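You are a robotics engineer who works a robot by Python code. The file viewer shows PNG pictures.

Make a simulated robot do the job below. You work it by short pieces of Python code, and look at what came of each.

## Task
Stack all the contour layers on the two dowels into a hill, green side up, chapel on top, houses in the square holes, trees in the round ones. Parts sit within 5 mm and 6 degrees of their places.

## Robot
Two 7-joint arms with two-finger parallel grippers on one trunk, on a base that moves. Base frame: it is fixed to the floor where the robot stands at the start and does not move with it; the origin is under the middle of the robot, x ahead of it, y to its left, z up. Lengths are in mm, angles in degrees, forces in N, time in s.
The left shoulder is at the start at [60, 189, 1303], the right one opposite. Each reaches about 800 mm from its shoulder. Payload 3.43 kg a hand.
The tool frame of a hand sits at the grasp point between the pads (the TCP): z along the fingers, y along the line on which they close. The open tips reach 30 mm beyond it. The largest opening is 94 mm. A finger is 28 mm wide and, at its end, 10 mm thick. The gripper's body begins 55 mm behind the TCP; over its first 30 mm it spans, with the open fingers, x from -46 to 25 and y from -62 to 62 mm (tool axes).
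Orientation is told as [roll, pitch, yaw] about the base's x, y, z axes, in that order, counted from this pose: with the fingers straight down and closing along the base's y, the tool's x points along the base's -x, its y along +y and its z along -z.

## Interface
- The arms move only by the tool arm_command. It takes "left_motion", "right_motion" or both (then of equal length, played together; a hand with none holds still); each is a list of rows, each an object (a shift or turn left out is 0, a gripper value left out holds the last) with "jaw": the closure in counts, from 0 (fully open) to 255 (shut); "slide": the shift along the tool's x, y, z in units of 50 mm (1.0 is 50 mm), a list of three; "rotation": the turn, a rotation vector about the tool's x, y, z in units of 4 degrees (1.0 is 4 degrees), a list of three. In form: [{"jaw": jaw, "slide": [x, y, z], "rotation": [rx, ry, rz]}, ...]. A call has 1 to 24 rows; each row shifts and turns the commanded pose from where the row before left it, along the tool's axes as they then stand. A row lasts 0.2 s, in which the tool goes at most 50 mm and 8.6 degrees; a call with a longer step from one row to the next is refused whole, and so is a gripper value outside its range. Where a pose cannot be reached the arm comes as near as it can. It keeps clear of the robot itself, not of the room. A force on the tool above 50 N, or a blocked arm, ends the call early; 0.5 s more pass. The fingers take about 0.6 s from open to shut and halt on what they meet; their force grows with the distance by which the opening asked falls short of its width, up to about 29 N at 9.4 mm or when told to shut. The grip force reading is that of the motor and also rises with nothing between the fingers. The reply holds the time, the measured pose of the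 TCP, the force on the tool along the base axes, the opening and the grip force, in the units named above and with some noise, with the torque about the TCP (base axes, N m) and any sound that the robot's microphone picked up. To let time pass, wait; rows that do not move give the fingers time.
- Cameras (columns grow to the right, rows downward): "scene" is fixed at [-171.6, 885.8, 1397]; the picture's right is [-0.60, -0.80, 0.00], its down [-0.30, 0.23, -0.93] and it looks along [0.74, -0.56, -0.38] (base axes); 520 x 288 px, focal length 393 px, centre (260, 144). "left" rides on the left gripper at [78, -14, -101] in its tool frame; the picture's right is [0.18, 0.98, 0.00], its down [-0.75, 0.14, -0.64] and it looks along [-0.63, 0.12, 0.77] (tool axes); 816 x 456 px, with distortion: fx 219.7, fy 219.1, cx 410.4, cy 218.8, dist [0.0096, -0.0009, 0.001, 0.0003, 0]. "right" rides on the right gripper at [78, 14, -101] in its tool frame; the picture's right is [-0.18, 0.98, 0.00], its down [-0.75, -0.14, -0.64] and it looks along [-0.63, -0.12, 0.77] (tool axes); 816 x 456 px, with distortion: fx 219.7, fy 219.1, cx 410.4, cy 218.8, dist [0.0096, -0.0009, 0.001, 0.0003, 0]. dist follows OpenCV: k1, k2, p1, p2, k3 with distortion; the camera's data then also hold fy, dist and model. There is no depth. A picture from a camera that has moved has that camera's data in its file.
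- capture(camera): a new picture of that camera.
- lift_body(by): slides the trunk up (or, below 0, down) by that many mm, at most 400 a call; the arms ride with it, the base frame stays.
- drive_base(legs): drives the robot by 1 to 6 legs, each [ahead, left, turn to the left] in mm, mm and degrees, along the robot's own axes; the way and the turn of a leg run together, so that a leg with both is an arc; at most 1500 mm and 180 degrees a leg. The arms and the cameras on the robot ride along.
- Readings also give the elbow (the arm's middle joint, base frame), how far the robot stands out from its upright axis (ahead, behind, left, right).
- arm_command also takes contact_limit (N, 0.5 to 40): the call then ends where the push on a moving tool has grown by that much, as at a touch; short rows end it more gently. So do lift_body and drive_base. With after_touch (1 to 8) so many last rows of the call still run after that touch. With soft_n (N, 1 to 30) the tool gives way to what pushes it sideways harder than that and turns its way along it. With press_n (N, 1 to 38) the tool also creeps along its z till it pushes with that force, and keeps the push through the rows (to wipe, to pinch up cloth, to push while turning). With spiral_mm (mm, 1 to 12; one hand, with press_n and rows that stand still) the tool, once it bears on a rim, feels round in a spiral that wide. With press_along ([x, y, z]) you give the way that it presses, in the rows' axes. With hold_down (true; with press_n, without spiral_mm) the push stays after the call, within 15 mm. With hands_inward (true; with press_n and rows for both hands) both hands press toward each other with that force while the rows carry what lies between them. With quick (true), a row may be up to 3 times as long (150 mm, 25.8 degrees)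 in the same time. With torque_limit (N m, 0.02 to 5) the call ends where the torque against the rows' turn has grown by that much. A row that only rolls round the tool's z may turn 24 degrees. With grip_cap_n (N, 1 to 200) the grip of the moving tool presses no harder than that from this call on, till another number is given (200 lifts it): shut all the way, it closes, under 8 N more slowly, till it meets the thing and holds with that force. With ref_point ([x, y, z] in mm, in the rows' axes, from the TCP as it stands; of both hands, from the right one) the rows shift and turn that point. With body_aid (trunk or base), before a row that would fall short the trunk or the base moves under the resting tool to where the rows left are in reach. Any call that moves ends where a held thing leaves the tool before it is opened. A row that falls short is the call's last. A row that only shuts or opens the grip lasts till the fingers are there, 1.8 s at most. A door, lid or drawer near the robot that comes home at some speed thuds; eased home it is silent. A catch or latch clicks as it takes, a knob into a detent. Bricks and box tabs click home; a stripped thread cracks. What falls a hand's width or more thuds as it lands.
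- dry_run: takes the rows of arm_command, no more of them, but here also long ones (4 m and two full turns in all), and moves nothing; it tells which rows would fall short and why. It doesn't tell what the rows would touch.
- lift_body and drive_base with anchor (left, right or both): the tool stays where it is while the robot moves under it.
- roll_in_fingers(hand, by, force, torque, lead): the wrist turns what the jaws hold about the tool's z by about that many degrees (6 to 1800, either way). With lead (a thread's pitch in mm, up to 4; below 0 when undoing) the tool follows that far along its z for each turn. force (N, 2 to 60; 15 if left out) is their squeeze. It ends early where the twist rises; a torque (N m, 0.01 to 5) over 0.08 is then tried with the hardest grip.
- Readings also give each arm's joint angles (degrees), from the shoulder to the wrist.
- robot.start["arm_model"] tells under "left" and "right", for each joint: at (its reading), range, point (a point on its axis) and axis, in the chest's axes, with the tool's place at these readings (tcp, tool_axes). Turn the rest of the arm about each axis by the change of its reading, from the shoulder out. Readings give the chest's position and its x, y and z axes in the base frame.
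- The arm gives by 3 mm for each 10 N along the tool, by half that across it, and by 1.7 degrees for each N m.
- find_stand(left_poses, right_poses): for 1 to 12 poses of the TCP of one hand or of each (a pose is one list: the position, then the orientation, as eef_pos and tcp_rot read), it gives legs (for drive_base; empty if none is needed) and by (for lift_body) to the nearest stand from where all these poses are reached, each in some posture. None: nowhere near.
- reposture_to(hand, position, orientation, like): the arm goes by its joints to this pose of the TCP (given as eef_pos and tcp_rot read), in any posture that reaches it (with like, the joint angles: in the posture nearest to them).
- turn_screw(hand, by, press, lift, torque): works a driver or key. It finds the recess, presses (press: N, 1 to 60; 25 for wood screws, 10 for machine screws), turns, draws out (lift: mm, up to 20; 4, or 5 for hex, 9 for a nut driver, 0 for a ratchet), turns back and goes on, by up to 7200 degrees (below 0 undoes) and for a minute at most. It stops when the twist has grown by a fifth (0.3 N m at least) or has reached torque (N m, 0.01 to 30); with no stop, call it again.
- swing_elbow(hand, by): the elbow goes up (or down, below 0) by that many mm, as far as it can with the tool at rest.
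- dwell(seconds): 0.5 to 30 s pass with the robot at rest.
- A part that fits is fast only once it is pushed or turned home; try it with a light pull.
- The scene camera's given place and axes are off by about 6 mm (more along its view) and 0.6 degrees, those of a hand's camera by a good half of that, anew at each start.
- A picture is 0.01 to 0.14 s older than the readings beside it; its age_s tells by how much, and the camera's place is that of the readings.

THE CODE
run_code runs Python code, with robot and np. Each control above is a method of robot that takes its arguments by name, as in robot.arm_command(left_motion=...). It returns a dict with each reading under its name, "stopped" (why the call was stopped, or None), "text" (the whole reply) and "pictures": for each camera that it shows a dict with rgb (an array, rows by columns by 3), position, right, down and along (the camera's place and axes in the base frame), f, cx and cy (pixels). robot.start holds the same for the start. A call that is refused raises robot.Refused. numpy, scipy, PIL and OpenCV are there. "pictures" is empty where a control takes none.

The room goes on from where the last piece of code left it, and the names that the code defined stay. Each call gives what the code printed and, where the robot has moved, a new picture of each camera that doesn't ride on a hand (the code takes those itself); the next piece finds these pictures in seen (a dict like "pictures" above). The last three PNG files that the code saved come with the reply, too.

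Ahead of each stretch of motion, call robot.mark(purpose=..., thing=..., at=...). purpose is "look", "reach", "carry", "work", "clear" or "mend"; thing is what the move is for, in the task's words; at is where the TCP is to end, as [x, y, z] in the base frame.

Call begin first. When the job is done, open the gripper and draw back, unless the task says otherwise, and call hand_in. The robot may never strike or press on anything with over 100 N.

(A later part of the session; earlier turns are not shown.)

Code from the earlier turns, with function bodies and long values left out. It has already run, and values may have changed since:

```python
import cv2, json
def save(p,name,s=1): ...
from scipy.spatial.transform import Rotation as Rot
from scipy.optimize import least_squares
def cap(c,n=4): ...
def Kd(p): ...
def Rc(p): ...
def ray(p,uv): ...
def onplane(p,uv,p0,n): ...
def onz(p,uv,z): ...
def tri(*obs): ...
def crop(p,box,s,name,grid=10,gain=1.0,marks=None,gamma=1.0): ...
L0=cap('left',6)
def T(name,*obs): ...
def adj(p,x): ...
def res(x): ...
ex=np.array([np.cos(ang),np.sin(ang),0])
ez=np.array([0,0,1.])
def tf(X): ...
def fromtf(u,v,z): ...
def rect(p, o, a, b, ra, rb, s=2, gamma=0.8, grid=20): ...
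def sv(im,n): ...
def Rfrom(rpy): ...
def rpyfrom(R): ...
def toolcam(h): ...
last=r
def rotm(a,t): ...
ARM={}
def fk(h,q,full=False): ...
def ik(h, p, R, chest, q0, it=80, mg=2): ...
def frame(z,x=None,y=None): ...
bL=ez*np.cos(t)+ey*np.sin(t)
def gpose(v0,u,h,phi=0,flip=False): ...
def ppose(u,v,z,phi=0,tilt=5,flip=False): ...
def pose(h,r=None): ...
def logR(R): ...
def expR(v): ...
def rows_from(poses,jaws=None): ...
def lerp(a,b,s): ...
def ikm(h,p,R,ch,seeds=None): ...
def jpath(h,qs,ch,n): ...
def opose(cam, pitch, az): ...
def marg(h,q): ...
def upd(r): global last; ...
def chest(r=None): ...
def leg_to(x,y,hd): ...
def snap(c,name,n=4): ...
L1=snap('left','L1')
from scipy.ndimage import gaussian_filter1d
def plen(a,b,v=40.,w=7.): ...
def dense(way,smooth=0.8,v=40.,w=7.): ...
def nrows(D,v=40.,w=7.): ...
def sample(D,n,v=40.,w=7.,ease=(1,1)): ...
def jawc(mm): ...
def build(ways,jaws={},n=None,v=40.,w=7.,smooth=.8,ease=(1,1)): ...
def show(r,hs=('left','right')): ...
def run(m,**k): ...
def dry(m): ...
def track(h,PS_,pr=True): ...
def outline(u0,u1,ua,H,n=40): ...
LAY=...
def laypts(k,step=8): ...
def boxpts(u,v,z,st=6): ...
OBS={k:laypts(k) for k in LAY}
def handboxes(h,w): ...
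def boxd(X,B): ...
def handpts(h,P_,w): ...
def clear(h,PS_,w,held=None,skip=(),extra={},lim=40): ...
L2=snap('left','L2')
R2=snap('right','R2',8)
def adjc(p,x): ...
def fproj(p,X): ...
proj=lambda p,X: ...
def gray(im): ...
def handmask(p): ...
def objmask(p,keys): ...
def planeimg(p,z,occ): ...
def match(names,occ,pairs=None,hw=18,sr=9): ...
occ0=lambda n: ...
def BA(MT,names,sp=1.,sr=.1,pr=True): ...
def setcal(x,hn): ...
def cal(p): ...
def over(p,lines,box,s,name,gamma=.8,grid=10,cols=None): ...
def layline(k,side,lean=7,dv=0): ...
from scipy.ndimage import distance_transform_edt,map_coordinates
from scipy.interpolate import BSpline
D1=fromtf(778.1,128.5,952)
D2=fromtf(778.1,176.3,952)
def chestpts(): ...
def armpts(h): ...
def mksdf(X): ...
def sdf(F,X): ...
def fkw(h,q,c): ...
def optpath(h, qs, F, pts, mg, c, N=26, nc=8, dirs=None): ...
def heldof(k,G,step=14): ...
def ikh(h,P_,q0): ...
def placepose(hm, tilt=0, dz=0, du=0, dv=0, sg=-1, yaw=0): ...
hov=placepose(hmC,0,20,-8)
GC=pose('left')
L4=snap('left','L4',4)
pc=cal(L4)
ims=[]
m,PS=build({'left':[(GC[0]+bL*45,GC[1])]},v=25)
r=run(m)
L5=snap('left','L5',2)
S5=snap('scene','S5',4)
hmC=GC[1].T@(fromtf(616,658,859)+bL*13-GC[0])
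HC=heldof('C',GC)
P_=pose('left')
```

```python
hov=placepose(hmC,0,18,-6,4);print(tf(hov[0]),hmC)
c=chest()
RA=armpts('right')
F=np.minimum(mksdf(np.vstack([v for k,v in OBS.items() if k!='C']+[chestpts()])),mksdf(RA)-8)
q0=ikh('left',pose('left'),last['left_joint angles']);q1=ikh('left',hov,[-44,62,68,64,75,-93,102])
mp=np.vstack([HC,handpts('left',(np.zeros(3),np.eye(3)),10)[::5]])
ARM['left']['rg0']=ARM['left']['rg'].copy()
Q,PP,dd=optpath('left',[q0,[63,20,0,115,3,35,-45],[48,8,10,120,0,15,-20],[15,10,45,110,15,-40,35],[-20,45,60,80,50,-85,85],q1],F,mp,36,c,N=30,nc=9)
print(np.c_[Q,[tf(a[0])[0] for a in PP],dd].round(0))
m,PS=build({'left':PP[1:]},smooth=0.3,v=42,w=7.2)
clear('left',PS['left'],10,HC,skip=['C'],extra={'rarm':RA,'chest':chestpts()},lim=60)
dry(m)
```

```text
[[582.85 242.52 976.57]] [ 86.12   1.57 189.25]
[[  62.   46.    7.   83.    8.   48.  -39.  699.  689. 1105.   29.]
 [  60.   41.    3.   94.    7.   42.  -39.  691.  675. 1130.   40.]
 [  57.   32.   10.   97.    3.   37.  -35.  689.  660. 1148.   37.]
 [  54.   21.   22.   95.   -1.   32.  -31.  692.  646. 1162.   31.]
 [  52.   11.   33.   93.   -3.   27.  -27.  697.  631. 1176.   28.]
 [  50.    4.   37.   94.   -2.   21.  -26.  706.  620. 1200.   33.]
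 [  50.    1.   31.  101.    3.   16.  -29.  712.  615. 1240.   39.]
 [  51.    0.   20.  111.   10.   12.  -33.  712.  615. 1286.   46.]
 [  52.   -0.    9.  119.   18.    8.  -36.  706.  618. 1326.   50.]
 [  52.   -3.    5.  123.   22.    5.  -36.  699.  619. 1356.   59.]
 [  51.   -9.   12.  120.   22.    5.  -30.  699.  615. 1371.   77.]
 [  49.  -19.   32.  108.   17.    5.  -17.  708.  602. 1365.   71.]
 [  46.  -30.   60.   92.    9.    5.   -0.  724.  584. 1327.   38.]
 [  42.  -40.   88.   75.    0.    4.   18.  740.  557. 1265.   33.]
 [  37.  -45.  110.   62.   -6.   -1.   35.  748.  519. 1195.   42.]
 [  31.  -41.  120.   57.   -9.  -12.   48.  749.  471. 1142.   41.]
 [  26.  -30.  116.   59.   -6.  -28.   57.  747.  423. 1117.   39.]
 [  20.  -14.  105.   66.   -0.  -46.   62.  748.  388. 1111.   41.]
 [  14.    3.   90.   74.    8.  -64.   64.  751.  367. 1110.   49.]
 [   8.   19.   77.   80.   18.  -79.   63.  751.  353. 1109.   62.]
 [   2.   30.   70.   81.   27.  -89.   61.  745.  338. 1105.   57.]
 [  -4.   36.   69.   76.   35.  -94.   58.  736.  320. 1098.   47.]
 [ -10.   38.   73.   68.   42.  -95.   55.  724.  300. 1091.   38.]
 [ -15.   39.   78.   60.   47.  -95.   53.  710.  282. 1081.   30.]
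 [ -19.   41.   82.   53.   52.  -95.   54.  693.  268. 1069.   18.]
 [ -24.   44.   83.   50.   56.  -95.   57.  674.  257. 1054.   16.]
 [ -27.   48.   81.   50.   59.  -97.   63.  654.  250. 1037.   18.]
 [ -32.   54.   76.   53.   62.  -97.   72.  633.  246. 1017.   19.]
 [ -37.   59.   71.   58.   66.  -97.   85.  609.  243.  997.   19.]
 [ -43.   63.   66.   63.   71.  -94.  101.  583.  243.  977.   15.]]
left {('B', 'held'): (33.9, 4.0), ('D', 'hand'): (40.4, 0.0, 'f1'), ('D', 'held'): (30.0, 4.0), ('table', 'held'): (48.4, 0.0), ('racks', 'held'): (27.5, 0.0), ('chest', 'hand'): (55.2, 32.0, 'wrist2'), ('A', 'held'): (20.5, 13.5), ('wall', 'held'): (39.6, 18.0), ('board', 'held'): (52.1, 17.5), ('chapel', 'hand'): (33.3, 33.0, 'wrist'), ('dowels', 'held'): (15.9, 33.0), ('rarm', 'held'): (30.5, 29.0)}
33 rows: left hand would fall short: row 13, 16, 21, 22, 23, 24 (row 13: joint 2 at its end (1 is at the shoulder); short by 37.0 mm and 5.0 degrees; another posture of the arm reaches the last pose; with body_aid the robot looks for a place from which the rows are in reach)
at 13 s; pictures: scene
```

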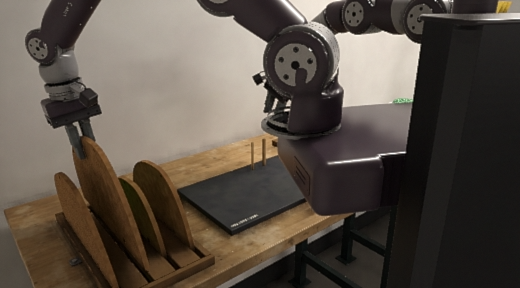

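```python
def optpath(h,qs,F,pts,mg,c,N=26,nc=8,jm=10,nfev=80):
    qs=np.array(qs,float);kn=np.r_[[0]*3,np.linspace(0,1,nc-2),[1]*3];s=np.linspace(0,1,N)
    B=BSpline.design_matrix(s,kn,3).toarray();gv=np.array([kn[i+1:i+4].mean() for i in range(nc)])
    C0=np.array([np.interp(gv,np.linspace(0,1,len(qs)),qs[:,j]) for j in range(7)]).T;rg=ARM[h]['rg']
    lo=rg[:,0]+jm;hi=rg[:,1]-jm;hi[5]=rg[5,1]-4;lo[0]=min(-46,qs[-1][0],qs[0][0])-.5
    def full(x): return B@np.vstack([qs[0],x.reshape(-1,7),qs[-1]])
    def geo(Q):
        Ps=[fkw(h,q,c) for q in Q];p=np.array([a[0] for a in Ps]);R=np.array([a[1] for a in Ps])
        return p,R,sdf(F,np.einsum('nij,kj->nki',R,pts)+p[:,None])
    C0[1:-1]=np.clip(C0[1:-1],lo+.1,hi-.1)
    p,R,d=geo(full(C0[1:-1].ravel()))
    M=np.minimum(mg,np.minimum(d[0].min()+s*mg*4,d[-1].min()+(1-s)*mg*3))
    def res(x):
        Q=full(x);p,R,d=geo(Q)
        r=[np.diff(p,axis=0).ravel()/25,np.diff(R,axis=0).ravel()*7,np.diff(Q,axis=0).ravel()/15,np.diff(p,2,axis=0).ravel()/6,np.diff(R,2,axis=0).ravel()*20]
        r.append((np.maximum(0,M[:,None]-d)**4).sum(1)**.25*.3)
        r.append(Q[:,4]*np.exp(-(Q[:,5]/25)**2)*.2)
        return np.concatenate(r)
    so=least_squares(res,C0[1:-1].ravel(),x_scale=10,max_nfev=nfev,bounds=(np.tile(lo,nc-2),np.tile(hi,nc-2)),jac=lambda x:np.array([(res(x+e*.1)-r0)/.1 for r0 in [res(x)] for e in np.eye(len(x))]).T)
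    Q=full(so.x);p,R,d=geo(Q)
    return Q,[(a,b) for a,b in zip(p,R)],d.min(1)
F=np.minimum(mksdf(np.vstack([v for k,v in OBS.items() if k!='C']+[chestpts()])),mksdf(RA)-4)
Q,PP,dd=optpath('left',[q0,[61,32,-10,118,4,32,-45],[58,12,-15,135,0,27,-35],[42,3,-8,138,0,10,-12],[16,1,20,132,12,-32,15],[-10,12,45,118,38,-70,38],[-32,36,60,92,62,-92,62],q1],F,mp,32,c,N=32,nc=10)
print(np.c_[Q,[tf(a[0])[0] for a in PP],dd].round(0))
m,PS=build({'left':PP[1:]},smooth=0.3,v=42,w=7.2)
clear('left',PS['left'],10,HC,skip=['C'],extra={'rarm':RA,'chest':chestpts()},lim=60)
dry(m)
```

```text
[[  62.   46.    7.   83.    8.   48.  -39.  699.  689. 1105.   29.]
 [  61.   43.    3.   91.    7.   44.  -40.  689.  683. 1122.   40.]
 [  61.   40.   -0.   99.    7.   41.  -41.  680.  677. 1138.   40.]
 [  60.   37.   -4.  106.    6.   37.  -41.  671.  670. 1154.   36.]
 [  60.   34.   -7.  112.    5.   34.  -41.  664.  663. 1172.   32.]
 [  59.   30.   -9.  118.    5.   31.  -42.  659.  653. 1191.   33.]
 [  58.   26.  -11.  123.    5.   29.  -42.  656.  642. 1212.   32.]
 [  56.   22.  -12.  126.    5.   27.  -42.  655.  629. 1234.   31.]
 [  54.   18.  -13.  129.    4.   25.  -41.  656.  616. 1256.   37.]
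 [  51.   14.  -13.  130.    3.   24.  -38.  661.  602. 1278.   41.]
 [  49.   10.  -13.  131.    1.   23.  -33.  669.  587. 1299.   53.]
 [  45.    7.  -12.  130.   -2.   22.  -27.  679.  570. 1320.   48.]
 [  41.    5.  -10.  129.   -4.   19.  -21.  691.  549. 1336.   44.]
 [  37.    2.   -7.  129.   -4.   16.  -13.  702.  522. 1345.   30.]
 [  33.    1.   -4.  129.   -4.   11.   -5.  711.  489. 1345.   33.]
 [  28.   -1.    0.  130.   -1.    4.    2.  717.  454. 1337.   46.]
 [  24.   -1.    5.  131.    3.   -4.   10.  719.  420. 1322.   43.]
 [  19.   -1.   10.  131.    7.  -14.   16.  720.  390. 1304.   43.]
 [  14.    0.   16.  130.   12.  -24.   22.  722.  366. 1283.   46.]
 [  10.    3.   23.  128.   17.  -34.   27.  724.  347. 1261.   49.]
 [   5.    6.   29.  125.   22.  -45.   31.  726.  333. 1237.   44.]
 [   1.   10.   35.  121.   28.  -54.   34.  725.  322. 1213.   41.]
 [  -4.   14.   41.  117.   34.  -63.   38.  721.  314. 1191.   44.]
 [  -8.   18.   46.  111.   40.  -71.   42.  715.  307. 1169.   48.]
 [ -13.   23.   49.  106.   47.  -77.   47.  705.  301. 1149.   42.]
 [ -17.   29.   53.  100.   53.  -82.   53.  693.  294. 1128.   40.]
 [ -21.   34.   56.   94.   59.  -85.   60.  678.  286. 1106.   32.]
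 [ -26.   39.   58.   88.   63.  -88.   67.  661.  277. 1082.   21.]
 [ -30.   45.   60.   82.   66.  -90.   75.  642.  268. 1056.   20.]
 [ -34.   51.   63.   76.   68.  -92.   84.  623.  259. 1029.   21.]
 [ -38.   57.   65.   70.   70.  -93.   93.  603.  251. 1002.   20.]
 [ -43.   63.   66.   63.   71.  -94.  101.  583.  243.  977.   15.]]
left {('B', 'held'): (32.4, 4.0), ('D', 'hand'): (40.4, 0.0, 'f1'), ('D', 'held'): (33.1, 4.0), ('table', 'held'): (48.4, 0.0), ('racks', 'held'): (27.5, 0.0), ('chest', 'hand'): (46.5, 25.0, 'wrist2'), ('A', 'held'): (22.8, 9.0), ('wall', 'held'): (43.9, 13.0), ('rarm', 'held'): (24.6, 22.0), ('chapel', 'hand'): (33.3, 27.0, 'wrist'), ('dowels', 'held'): (15.9, 27.0)}
27 rows: every row is in reach
at 13 s; pictures: scene
```

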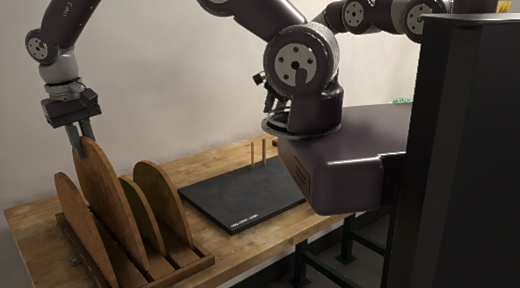

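```python
mm,_=build({'left':PP[1:]},smooth=0.3,n=24);dry(mm)
m,PS=build({'left':PP[1:25]},smooth=0.3,v=40,w=7.)
clear('left',PS['left'],10,HC,skip=['C'],extra={'rarm':RA},lim=40);print(len(m['left_motion']))
r=run(m);print(tf(PP[24][0]),rpyfrom(PP[24][1]))
L6=snap('left','L6',2);S6=snap('scene','S6',2);R6=snap('right','R6',4)
crop(L6,(230,0,600,260),3,'a.png');save(R6,'r.png',1.5)
P_=pose('left')
over(cal(S6),[(layline('C',s)+fromtf(2,0,3)-GC[0])@GC[1]@P_[1].T+P_[0] for s in(-5,5)],(0,0,400,288),3,'b.png')
```

```text
24 rows: every row is in reach
left {('racks', 'held'): (27.5, 0.0), ('B', 'held'): (32.1, 4.0), ('D', 'held'): (33.6, 3.5), ('A', 'held'): (20.3, 9.5)}
21
t 18.6 stopped None chest [148.7, 316.4, 1307.5]
  left [692.5, 335.5, 1149.2] uvz [ 708.06  301.27 1149.2 ] [-73.6, -40.5, 88.2] F [0.2, 0.5, -2.4] None T [0.03, 0.22, 0.0] w 14.2 28.5 q [-11.7, 17.4, 58.8, 99.3, 46.6, -74.6, 45.1]
  >> left joints allow a turn about the tool's z of: [220.0, -130.0]
[[ 705.41  301.05 1148.83]] [-73.66 -40.44  88.4 ]
at 19 s; pictures: scene, a.png, r.png, b.png
```

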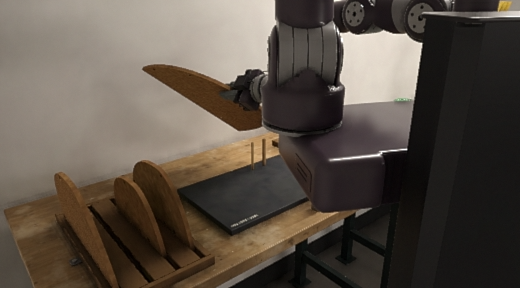

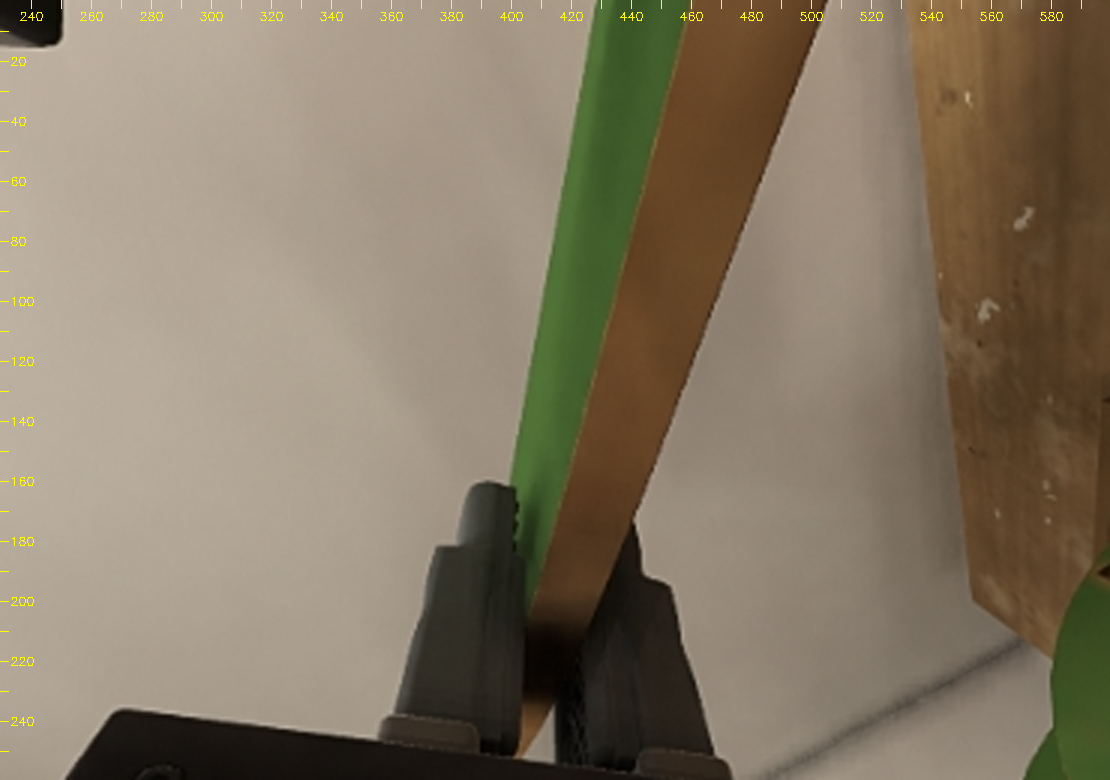

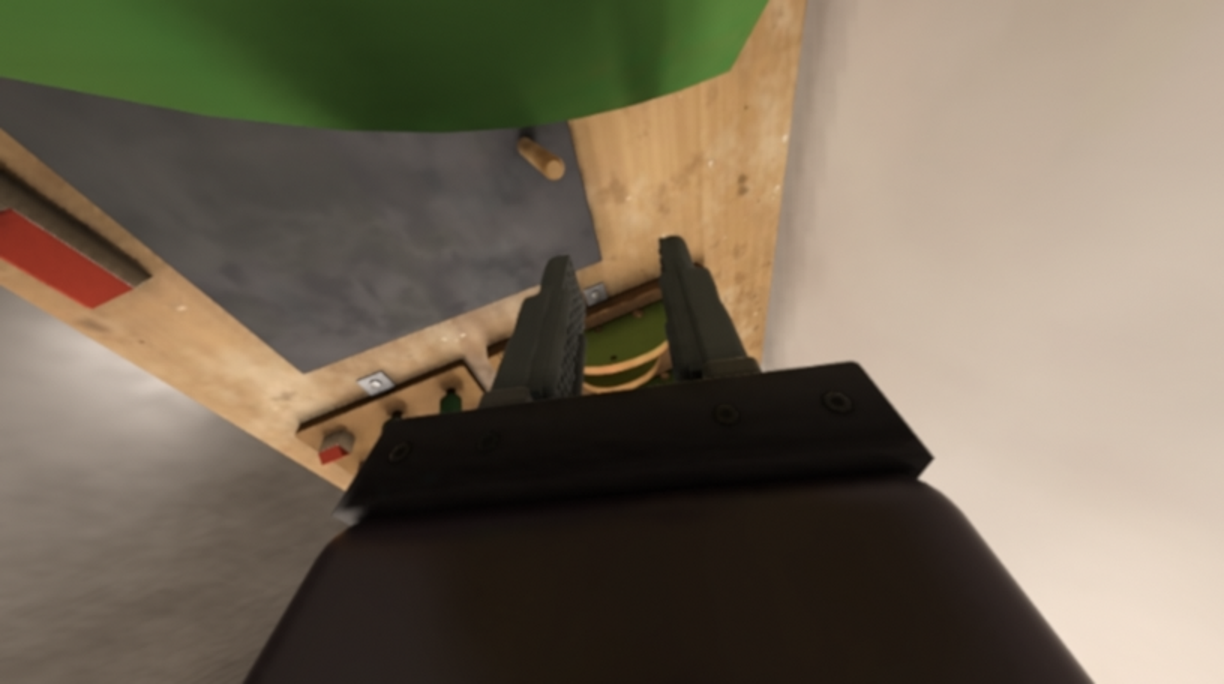

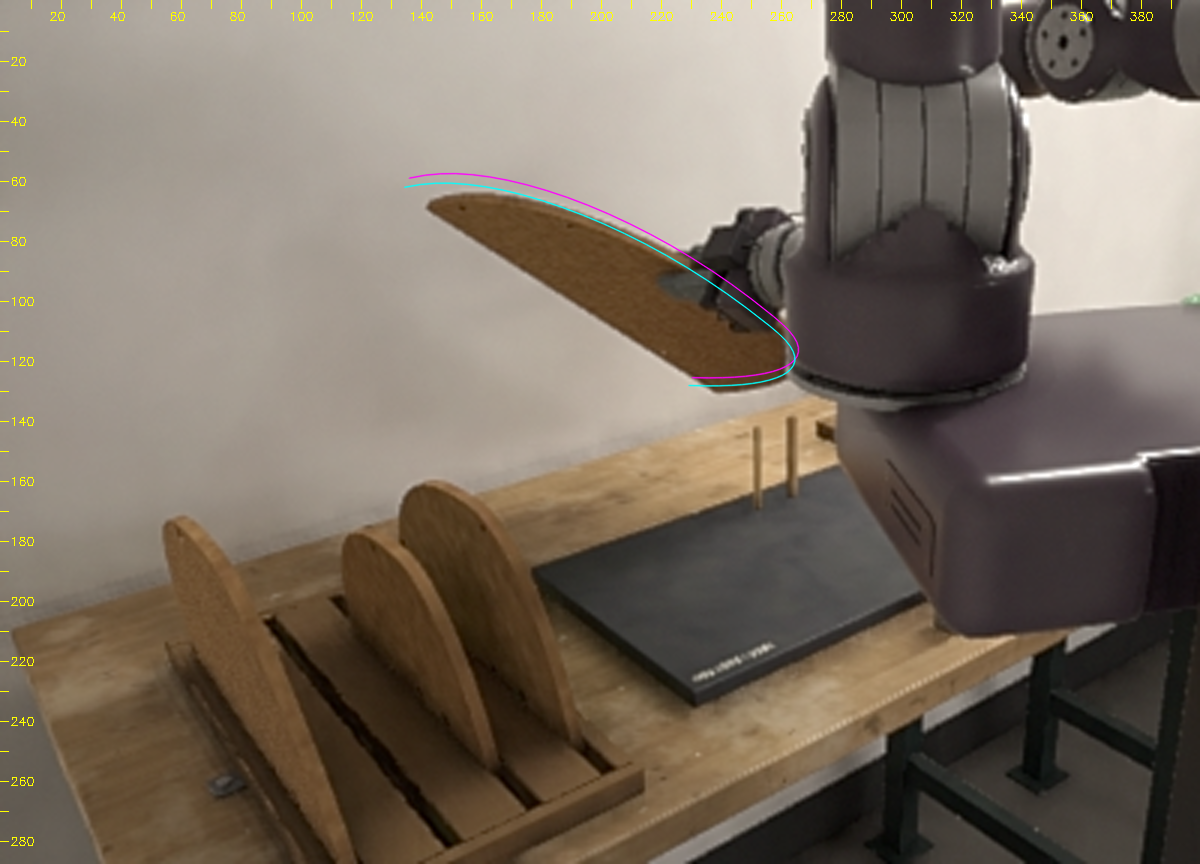

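```python
def face(k): 
    v0,O,sg=LAY[k];return fromtf(0,v0-5*sg,859)
ims=[rect(cal(p),face('C'),ex,bL,(470,900),(250,-20),2.5) for p in (L0,L1)]
sv(np.vstack(ims),'a.png')
crop(S6,(130,50,280,140),9,'b.png',grid=5)
crop(R6,(0,0,560,110),2.8,'c.png',grid=10)
```

```text
at 19 s; pictures: a.png, b.png, c.png
```

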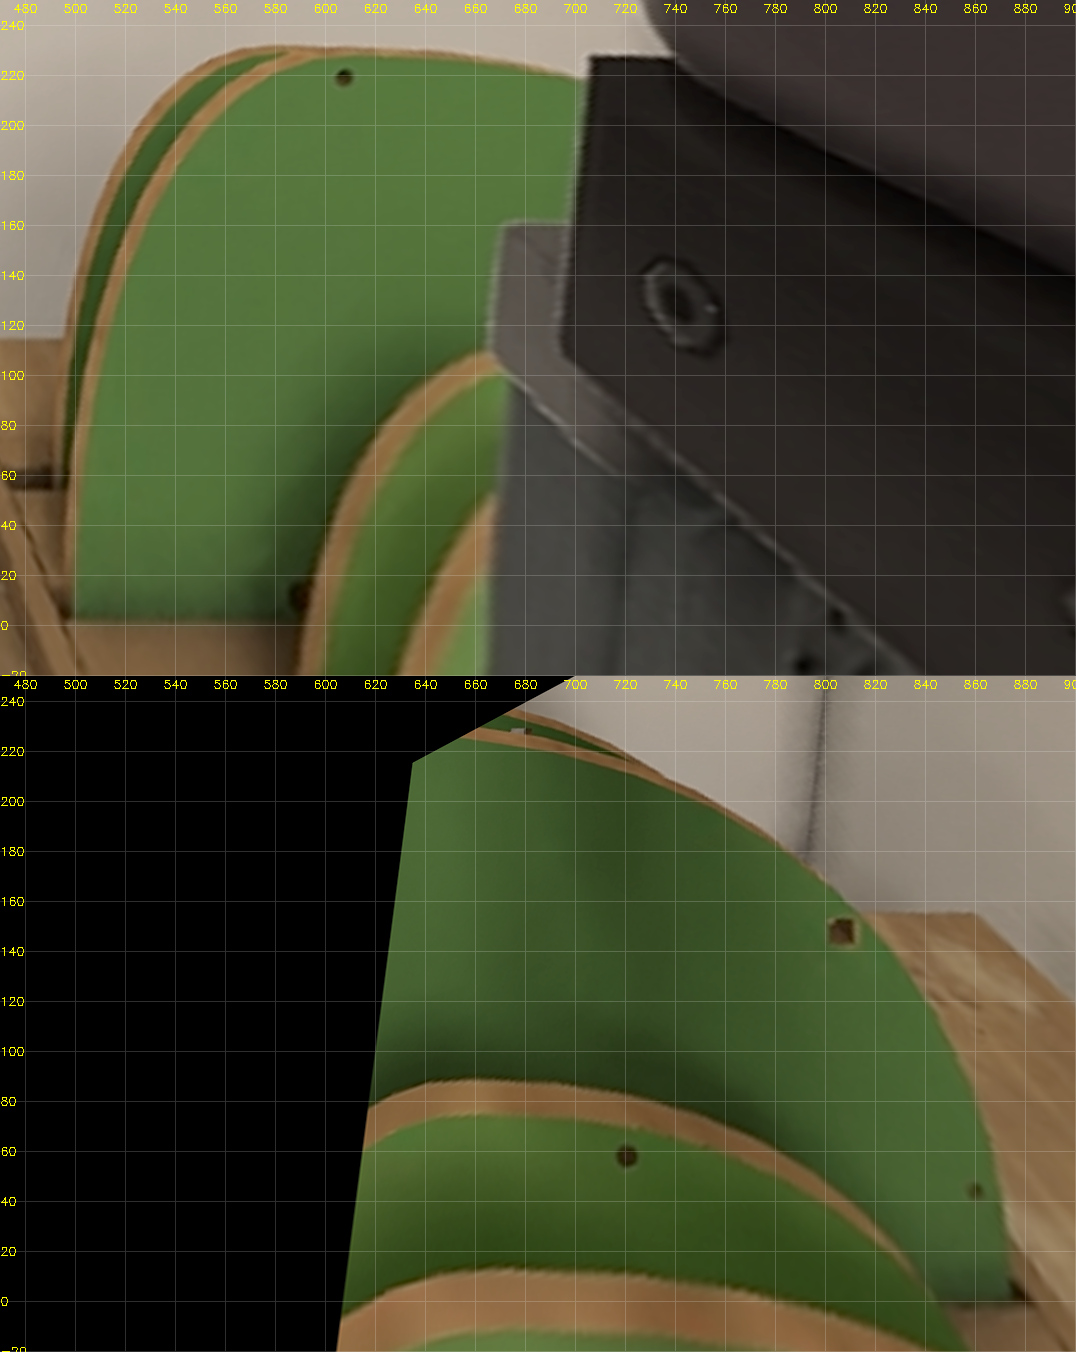

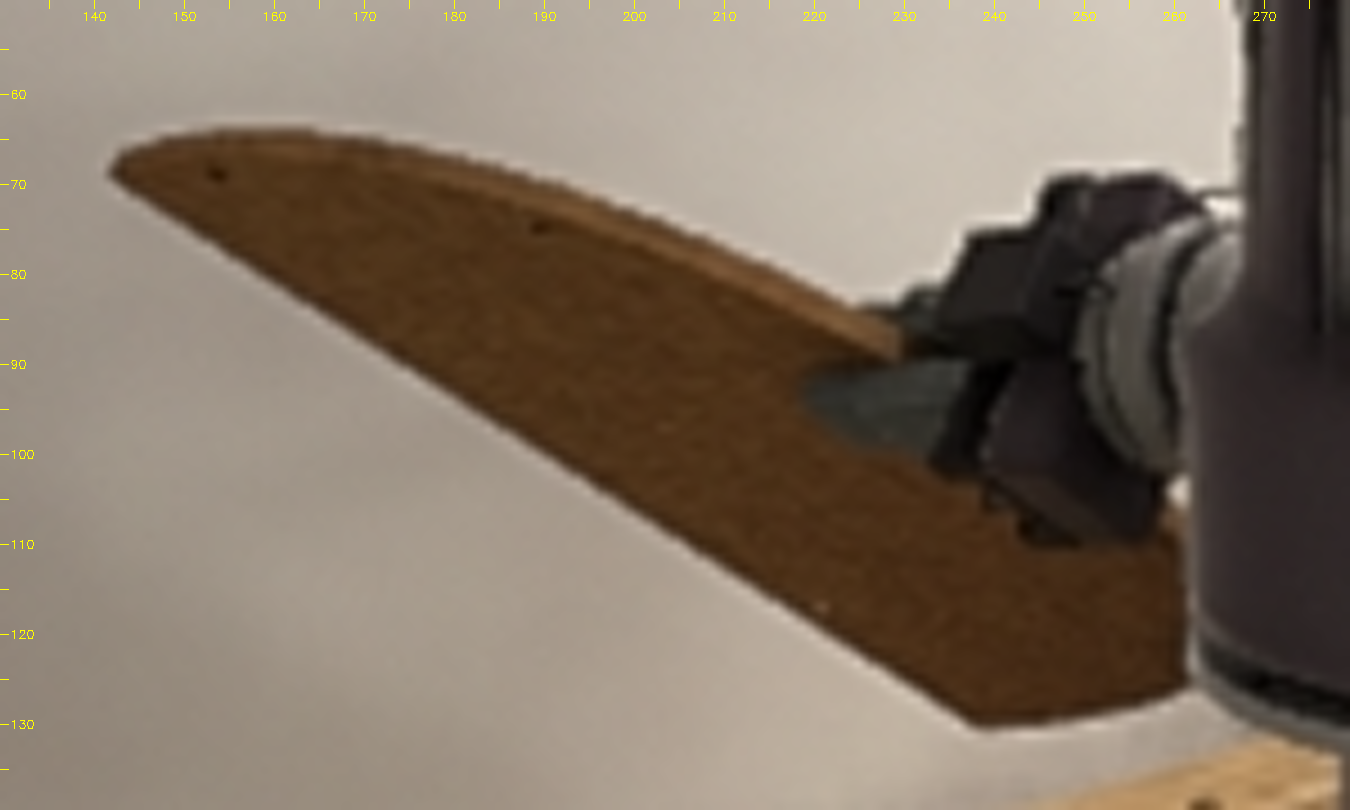

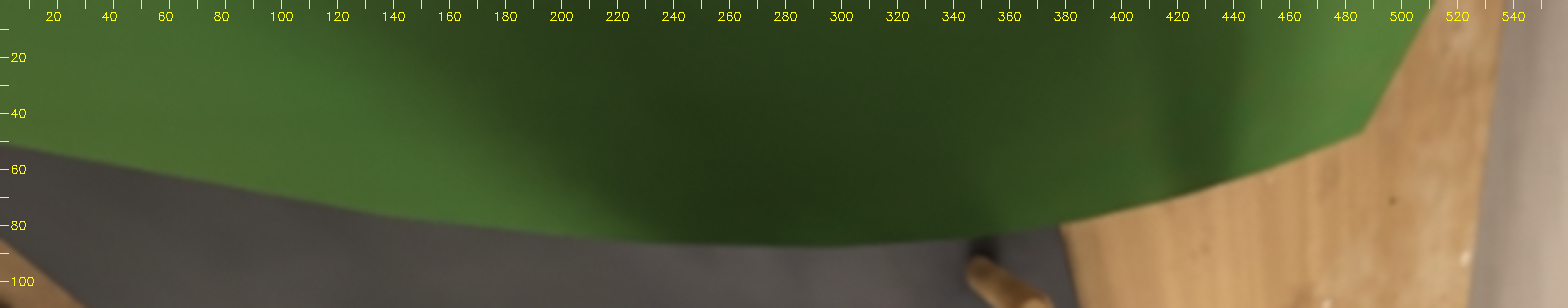

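```python
OC=np.array([(500,-13),(500,0),(501,30),(504,60),(510,100),(518,135),(528,163),(540,186),(552,202),(566,215),(582,224),(600,228),(620,228),(640,227),(660,224.5),(680,221),(700,216.5),(720,211),(740,203),(760,194),(780,182),(800,166),(815,152),(830,133),(842,114),(852,95),(862,68),(869,42),(874,15),(875,0),(875,-13),(500,-13)],float)
# layer (u,h,side) -> tool frame; x = [dx,dz,ry,rx,rz]
def lay2tool(uh,y,g,x,sx=-1):
    uh=np.atleast_2d(np.array(uh,float));X=np.c_[sx*(uh[:,0]-g[0]),np.full(len(uh),float(y)),g[1]-uh[:,1]]
    c0=np.array([0,0,5.]);return (X-c0)@Rot.from_rotvec(np.radians([x[3],x[2],x[4]])).as_matrix().T+c0+[x[0],0,x[1]]
def t2w(X,P_): return X@P_[1].T+P_[0]
gCuh=(tf(GC[0])[0,0],(GC[0]-fromtf(0,658,859))@bL);print(gCuh)
def segd(P,L):
    a=L[:-1];b=L[1:];d=b-a;t=np.clip(((P[:,None]-a)*d).sum(2)/(d*d).sum(1),0,1);e=P[:,None]-a-t[...,None]*d;n=np.linalg.norm(e,axis=2);k=n.argmin(1);i=np.arange(len(P))
    return n[i,k]*np.sign(d[k,0]*e[i,k,1]-d[k,1]*e[i,k,0])
P_=pose('left');s6=cal(S6);r6=cal(R6);l6=cal(L6)
def res(x):
    W=lambda uh,y:t2w(lay2tool(uh,y,gCuh,x),P_)
    r=list((proj(s6,W([(875,-13),(860,44),(807,148),(500,-13)],5))-[(141.7,68.8),(153.5,68.8),(189.7,74.7),(238.5,130.3)]).ravel()/.8)
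    r+=list((proj(r6,W([(500,-13)],-5))[0]-(486.5,46.5))/3)
    L=proj(r6,W(OC[:11],-5));L=L[L[:,0]!=-99]
    r+=list(segd(np.array([(0,51),(140,77),(280,87.5),(380,80),(450,60.5)]),L)/3)
    r+=list(np.array([x[0]/3,x[1]/3,x[3]/1,x[4]/1]))
    return np.array(r)
s=least_squares(res,np.zeros(5));print(s.x,s.fun);xC=s.x
over(s6,[t2w(lay2tool(OC,y,gCuh,xC),P_) for y in(-5,5)],(100,30,300,160),6,'a.png')
over(l6,[t2w(lay2tool(OC,y,gCuh,xC),P_) for y in(-5,5)],(330,0,560,260),3,'b.png')
```

```text
(np.float64(702.0399744881664), np.float64(202.2931881282227))
[1.47 2.94 6.69 0.1  0.68] [-0.49 -0.38  0.74 -0.49 -2.41 -1.18 -0.86  0.89  0.34  0.18  0.8   0.7   0.13 -0.69  0.17  0.49  0.98  0.1   0.68]
at 19 s; pictures: a.png, b.png
```

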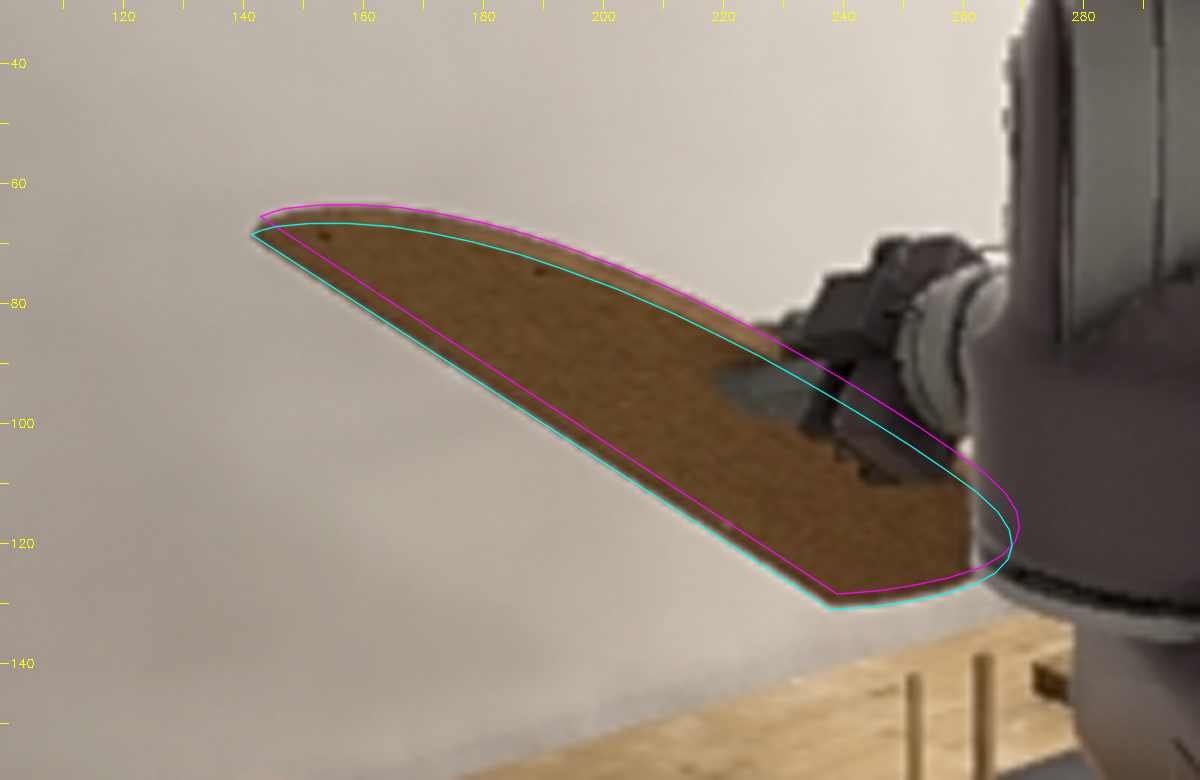

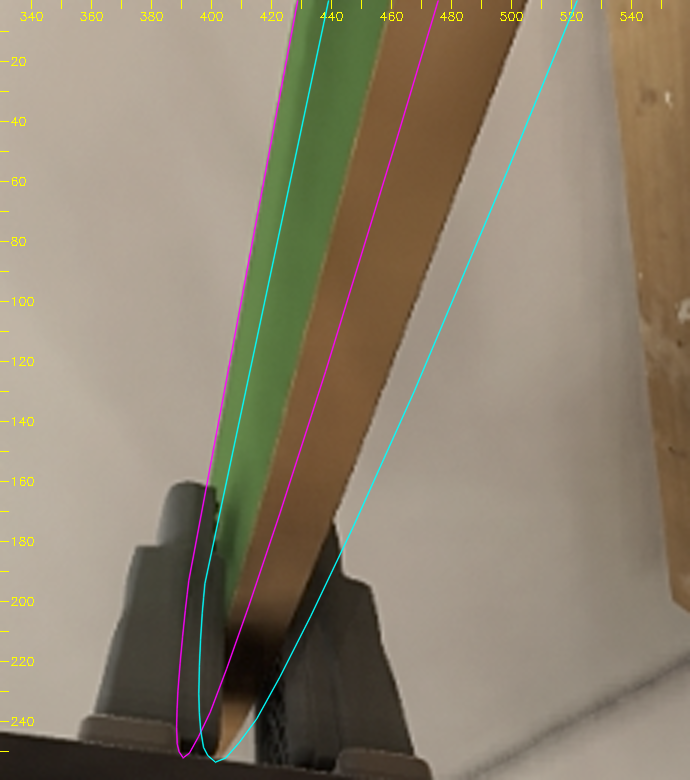

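```python
def filled(O,step=12):
    g=np.array([(a,b) for a in np.arange(O[:,0].min(),O[:,0].max(),step) for b in np.arange(O[:,1].min(),O[:,1].max(),step) if cv2.pointPolygonTest(O.astype(np.float32),(float(a),float(b)),False)>=0])
    return np.vstack([g]+[np.linspace(a,b,int(np.linalg.norm(b-a)/8)+2) for a,b in zip(O[:-1],O[1:])])
HC=np.vstack([lay2tool(filled(OC),y,gCuh,xC) for y in(-5,5)])
hC=lay2tool([(592,12),(640,12)],0,gCuh,xC)
def place2(hh,tilt=0,dz=0,du=0,dv=0,sg=-1):
    # hh: thick and thin hole centres in the tool frame. tilt is about the line of the dowels (back edge down)
    a=hh[1]-hh[0];a/=np.linalg.norm(a);n=np.array([0,sg,0.]);n-=a*(a@n);n/=np.linalg.norm(n)
    e=(D2-D1)/np.linalg.norm(D2-D1);A=np.c_[np.cross(a,n),a,n];B=np.c_[np.cross(e,ez),e,ez]
    R=rotm(e,np.radians(tilt))@B@A.T
    return (D1+D2)/2+fromtf(du,dv,5+dz)-R@hh.mean(0),R
hov=place2(hC,0,16,-4,2);print(tf(hov[0]),rpyfrom(hov[1]))
RA=armpts('right')
a=pose('left')
# the old path, eased into the new end pose
way=[];old=PP[24:]
for i,p_ in enumerate(old[1:]):
    s_=min(1,(i+1)/4);way.append((p_[0]+s_*(hov[0]-old[-1][0]),p_[1]@expR(s_*logR(old[-1][1].T@hov[1]))))
m,PS=build({'left':way},smooth=.3,v=32,w=6)
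clear('left',PS['left'],10,HC,skip=['C'],extra={'rarm':RA},lim=50);dry(m);_=track('left',PS['left'])
for tl,dz in((0,-30),(4,-45),(6,-60)):
    P_=place2(hC,tl,dz);print(tf(P_[0]),ikh('left',P_,q1));clear('left',[P_],10,HC,skip=['C','dowels'],lim=50)
```

```text
[[580.74 240.98 972.79]] [-89.92   0.68  99.49]
left {('dowels', 'held'): (14.1, 11.0), ('chapel', 'hand'): (22.3, 11.0, 'body'), ('rarm', 'held'): (25.6, 5.5)}
11 rows: every row is in reach
[[-12.  20.  57. 100.  46. -75.  46.   0.   0.]
 [-13.  22.  56. 100.  48. -77.  47.   0.   0.]
 [-16.  27.  57.  97.  53. -81.  51.   0.   0.]
 [-20.  33.  58.  92.  60. -85.  57.   0.   0.]
 [-25.  39.  58.  86.  66. -88.  62.   0.   0.]
 [-29.  45.  59.  80.  71. -90.  68.   0.   0.]
 [-32.  51.  59.  75.  75. -91.  75.   0.   0.]
 [-36.  55.  60.  71.  76. -91.  81.   0.   0.]
 [-39.  59.  61.  68.  78. -92.  88.   0.   0.]
 [-42.  63.  61.  64.  78. -92.  94.   0.   0.]
 [-44.  66.  61.  62.  79. -92.  98.   0.   0.]
 [-45.  67.  61.  61.  79. -92.  99.   0.   0.]]
[[584.74 238.98 926.79]] [-43.9   78.79  57.93  49.26  78.5  -91.05  96.5 ]
left {('chapel', 'hand'): (0.4, 0.0, 'wrist'), ('board', 'hand'): (22.1, 0.0, 'body'), ('table', 'hand'): (38.4, 0.0, 'body')}
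[[585.2  238.98 925.28]] [-43.68  75.4   58.95  52.33  77.86 -87.27  96.71]
left {('chapel', 'hand'): (0.6, 0.0, 'wrist'), ('board', 'hand'): (25.1, 0.0, 'body'), ('board', 'held'): (47.4, 0.0), ('table', 'hand'): (41.2, 0.0, 'body')}
[[585.78 238.98 917.  ]] [-43.42  75.81  58.61  52.2   77.4  -85.31  96.43]
left {('chapel', 'hand'): (0.6, 0.0, 'wrist'), ('board', 'hand'): (19.8, 0.0, 'body'), ('board', 'held'): (31.5, 0.0), ('table', 'hand'): (35.1, 0.0, 'body'), ('table', 'held'): (49.5, 0.0)}
at 19 s; pictures: scene
```

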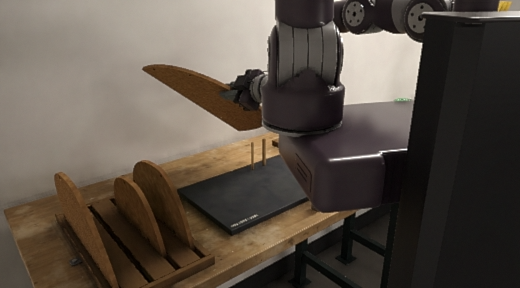

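```python
r=run(m)
L7=snap('left','L7',2);S7=snap('scene','S7',4);R7=snap('right','R7',8)
save(R7,'r.png',1.5);crop(R7,(310,5,420,135),9,'a.png',grid=5);save(L7,'l.png',1.5)
print(R7['position'],R2['position'],R7['along']*1000,R2['along']*1000,r['right_eef_pos'])
```

```text
t 21.7 stopped None chest [147.9, 315.9, 1307.5]
  left [568.5, 266.4, 971.3] uvz [580.83 238.31 971.3 ] [-90.0, 0.9, 99.6] F [0.3, -0.4, -1.5] None T [-0.01, 0.17, 0.03] w 14.2 29.0 q [-44.6, 63.9, 67.7, 54.3, 79.3, -91.1, 96.6]
  >> left joints allow a turn about the tool's z of: [280.0, -80.0]
[ 736.6  208.8 1148.7] [ 737.   209.  1148.2] [ 199.  -625.3 -754.5] [ 197.4 -627.4 -753.3] [764.1, 131.9, 1050.0]
at 22 s; pictures: scene, r.png, a.png, l.png
```

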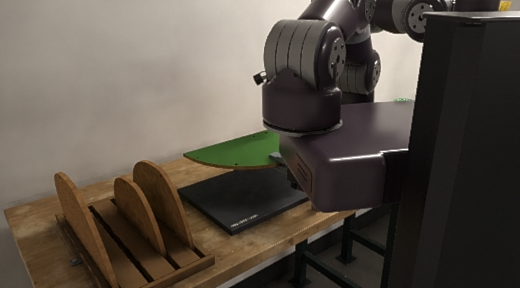

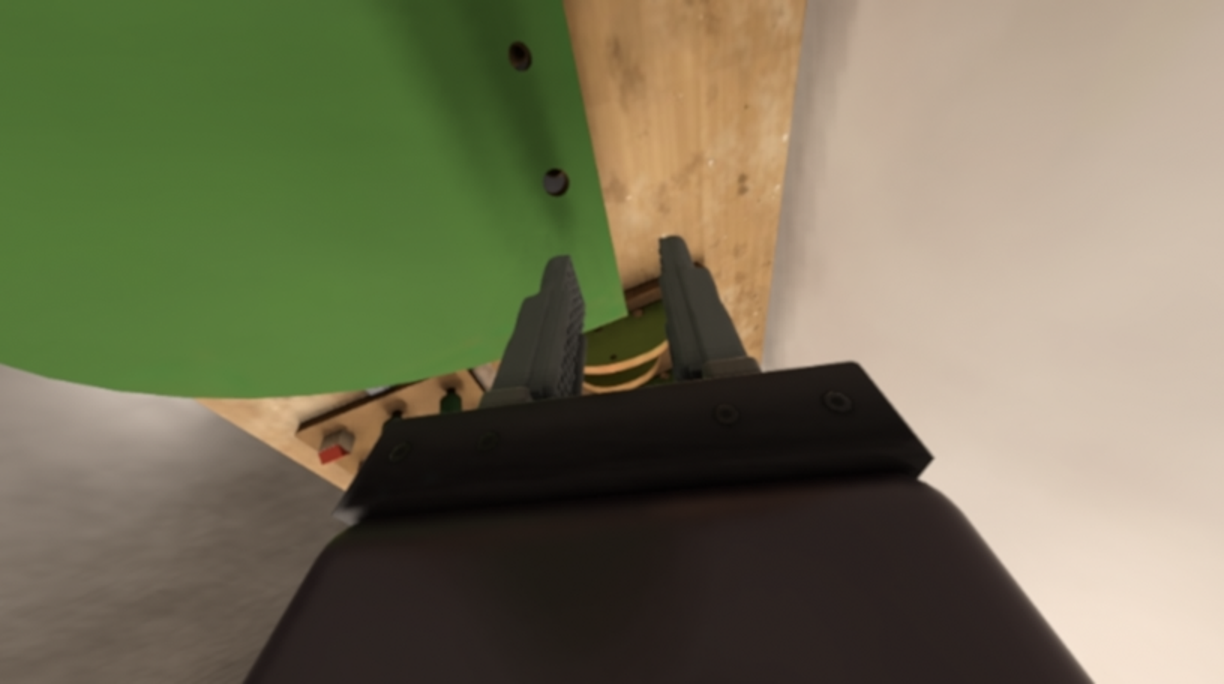

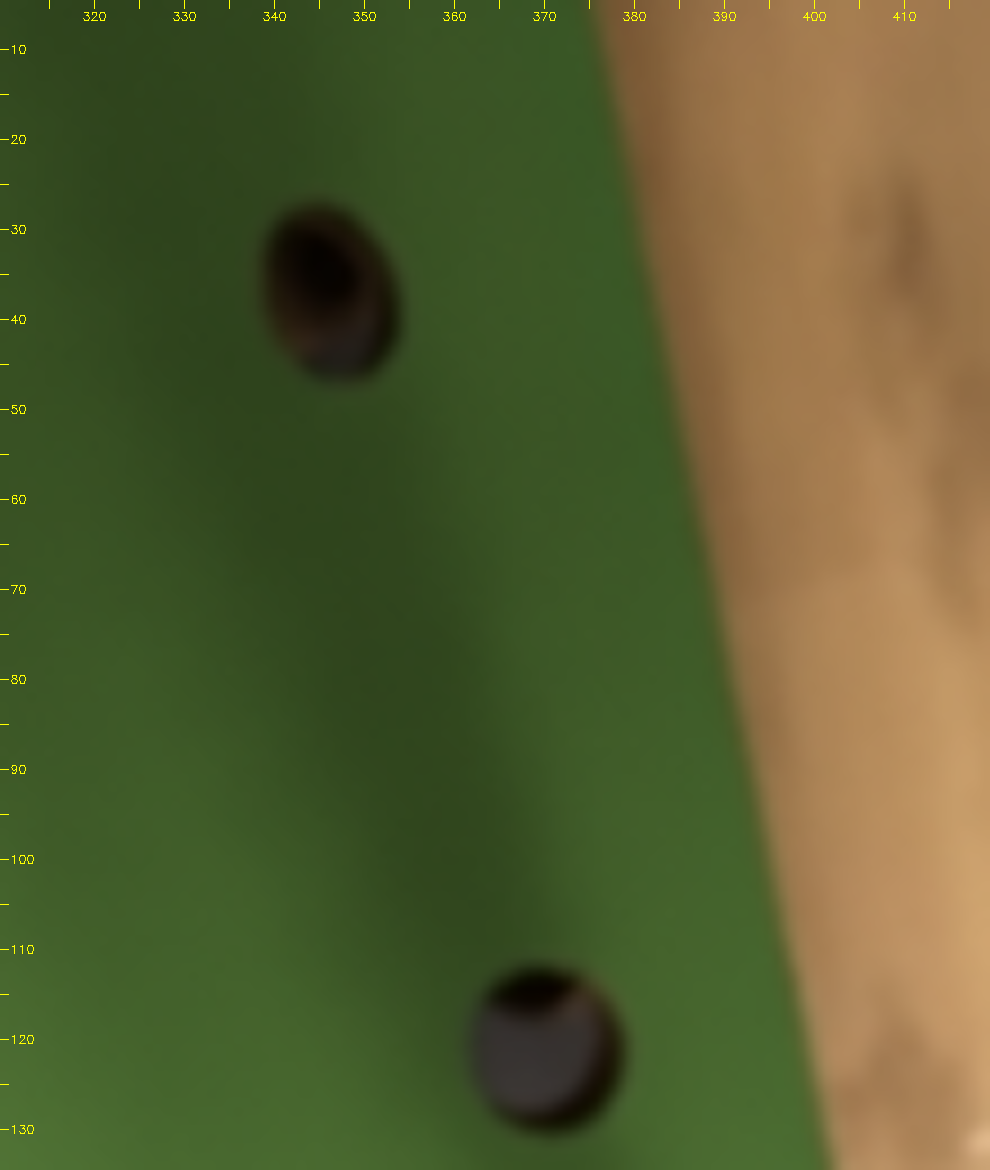

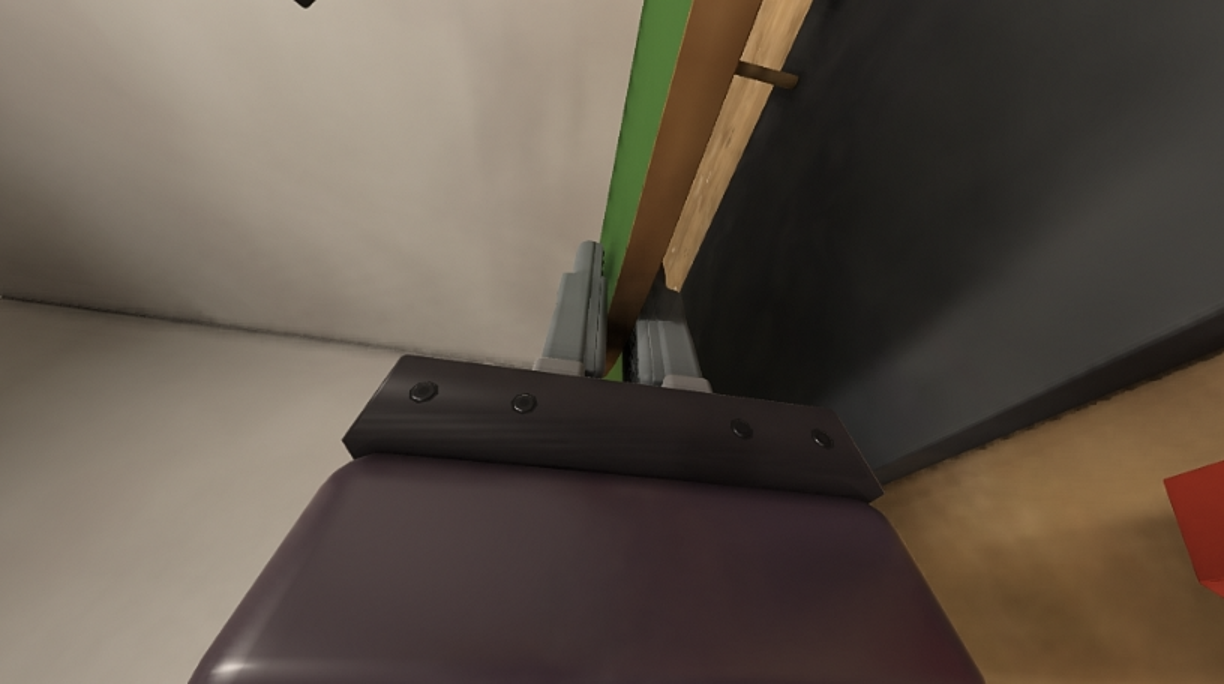

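```python
def chan(p,kind):
    im=p['rgb'].astype(np.float32)
    return {'g':im[...,1]-(im[...,0]+im[...,2])/2,'G':im[...,1],'w':im[...,0]-im[...,2],'gr':im[...,1]-im[...,0],'y':im.mean(2)}[kind]
def circfit(p,c0,r0,kind='G',sign=1,angs=None,n=ez,span=2.5,it=3,ret=False):
    # edge points on radial lines in the plane through c0; sign=+1: value rises outward
    I=chan(p,kind);c=np.array(c0,float);r=r0;a1=ex-n*(ex@n);a1/=np.linalg.norm(a1);a2=np.cross(n,a1)
    A=np.radians(np.arange(0,360,7.5) if angs is None else np.array(angs));Dv=np.cos(A)[:,None]*a1+np.sin(A)[:,None]*a2
    for k in range(it):
        rr=np.arange(max(.3,r-span),r+span,.05);uv=fproj(p,c+Dv[:,None]*rr[None,:,None])
        V=map_coordinates(I,[uv[...,1],uv[...,0]],order=3,mode='nearest');G=sign*np.gradient(gaussian_filter1d(V,3,axis=1),axis=1)
        G=np.maximum(G-G.max(1,keepdims=True)*.6,0);re=(G*rr).sum(1)/(G.sum(1)+1e-9)
        s=least_squares(lambda x:x[0]*np.cos(A)+x[1]*np.sin(A)+x[2]-re,[0,0,r],loss='soft_l1',f_scale=.15)
        c=c+s.x[0]*a1+s.x[1]*a2;r=s.x[2]
    return c,r,np.std(s.fun)
def shift(pa,pb,uv,hw=16):
    A=gray(pa['rgb']);B=gray(pb['rgb']);u,v=uv
    hp=lambda g:cv2.GaussianBlur(np.log(g+10),(0,0),.8)-cv2.GaussianBlur(np.log(g+10),(0,0),5)
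    a=hp(A)[v-hw:v+hw+1,u-hw:u+hw+1];W=np.array([[1,0,u-hw],[0,1,v-hw]],np.float32)
    cc,W=cv2.findTransformECC(a,hp(B),W,cv2.MOTION_TRANSLATION,(3,50,1e-5),None,1)
    return np.array([W[0,2]-u+hw,W[1,2]-v+hw]),cc
for uv in[(430,40),(470,30),(490,115),(435,120),(500,70)]:
    d,cc=shift(R2,R7,uv);X=onz(cal(R2),uv,839)[0];print(uv,d,round(cc,2),'predicted',proj(adjc(cal(R7),R2['per']),X)[0]-uv)
r2=cal(R2)
for c0,r0,an in((D1,5.5,np.arange(-130,40,6)),(D2,4,np.arange(-75,90,6))):
    c_,r_,e=circfit(r2,c0-ez*1.5,r0,'w',-1,an);print('tip',tf(c_),r_,e)
for c0,r0,an in((D1,5.5,np.arange(60,210,6)),(D2,4,np.arange(110,260,6))):
    c_,r_,e=circfit(r2,c0*[1,1,0]+ez*859,r0,'w',-1,an);print('base',tf(c_),r_,e)
R7['per']=R2['per'];r7=cal(R7)
for z in(972,976):
    H=[circfit(r7,onz(r7,uv,z)[0],r0) for uv,r0 in(((370.2,121),6.5),((346.3,37),5))]
    print(z,[(tf(h[0])[0],h[1],h[2]) for h in H],np.linalg.norm(H[0][0]-H[1][0]))
print(tf(t2w(hC,pose('left'))))
```

```text
(430, 40) [-0.12 -0.79] 0.99 predicted [0.02 0.8 ]
(470, 30) [-0.11 -0.77] 0.99 predicted [-0.14  0.92]
(490, 115) [-0.06 -0.45] 1.0 predicted [-0.2   0.58]
(435, 120) [-0.15 -0.55] 1.0 predicted [-0.05  0.48]
(500, 70) [-0.11 -0.58] 0.99 predicted [-0.24  0.77]
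tip [[777.89 127.73 950.5 ]] 5.90647087287921 0.036290378334781374
tip [[778.41 175.73 950.5 ]] 3.888927597191287 0.0378624216089435
base [[778.16 127.15 859.  ]] 6.194752709239817 0.0848157613328559
base [[778.35 175.64 859.  ]] 3.9083342349736356 0.08378006168481181
972 [(array([772.8, 126. , 972. ]), np.float64(6.44794476589535), np.float64(0.12002033979819561)), (array([773.87, 174.56, 972.  ]), np.float64(4.472066867956974), np.float64(0.06858187589583074))] 48.57453435989085
976 [(array([772.12, 127.  , 976.  ]), np.float64(6.2988340330201975), np.float64(0.11726459084034183)), (array([773.18, 174.44, 976.  ]), np.float64(4.3685562906561275), np.float64(0.06679652406574031))] 47.45043299289835
[[774.41 128.12 972.27]
 [774.31 176.12 972.09]]
at 22 s; pictures: none, as the robot has not moved
```

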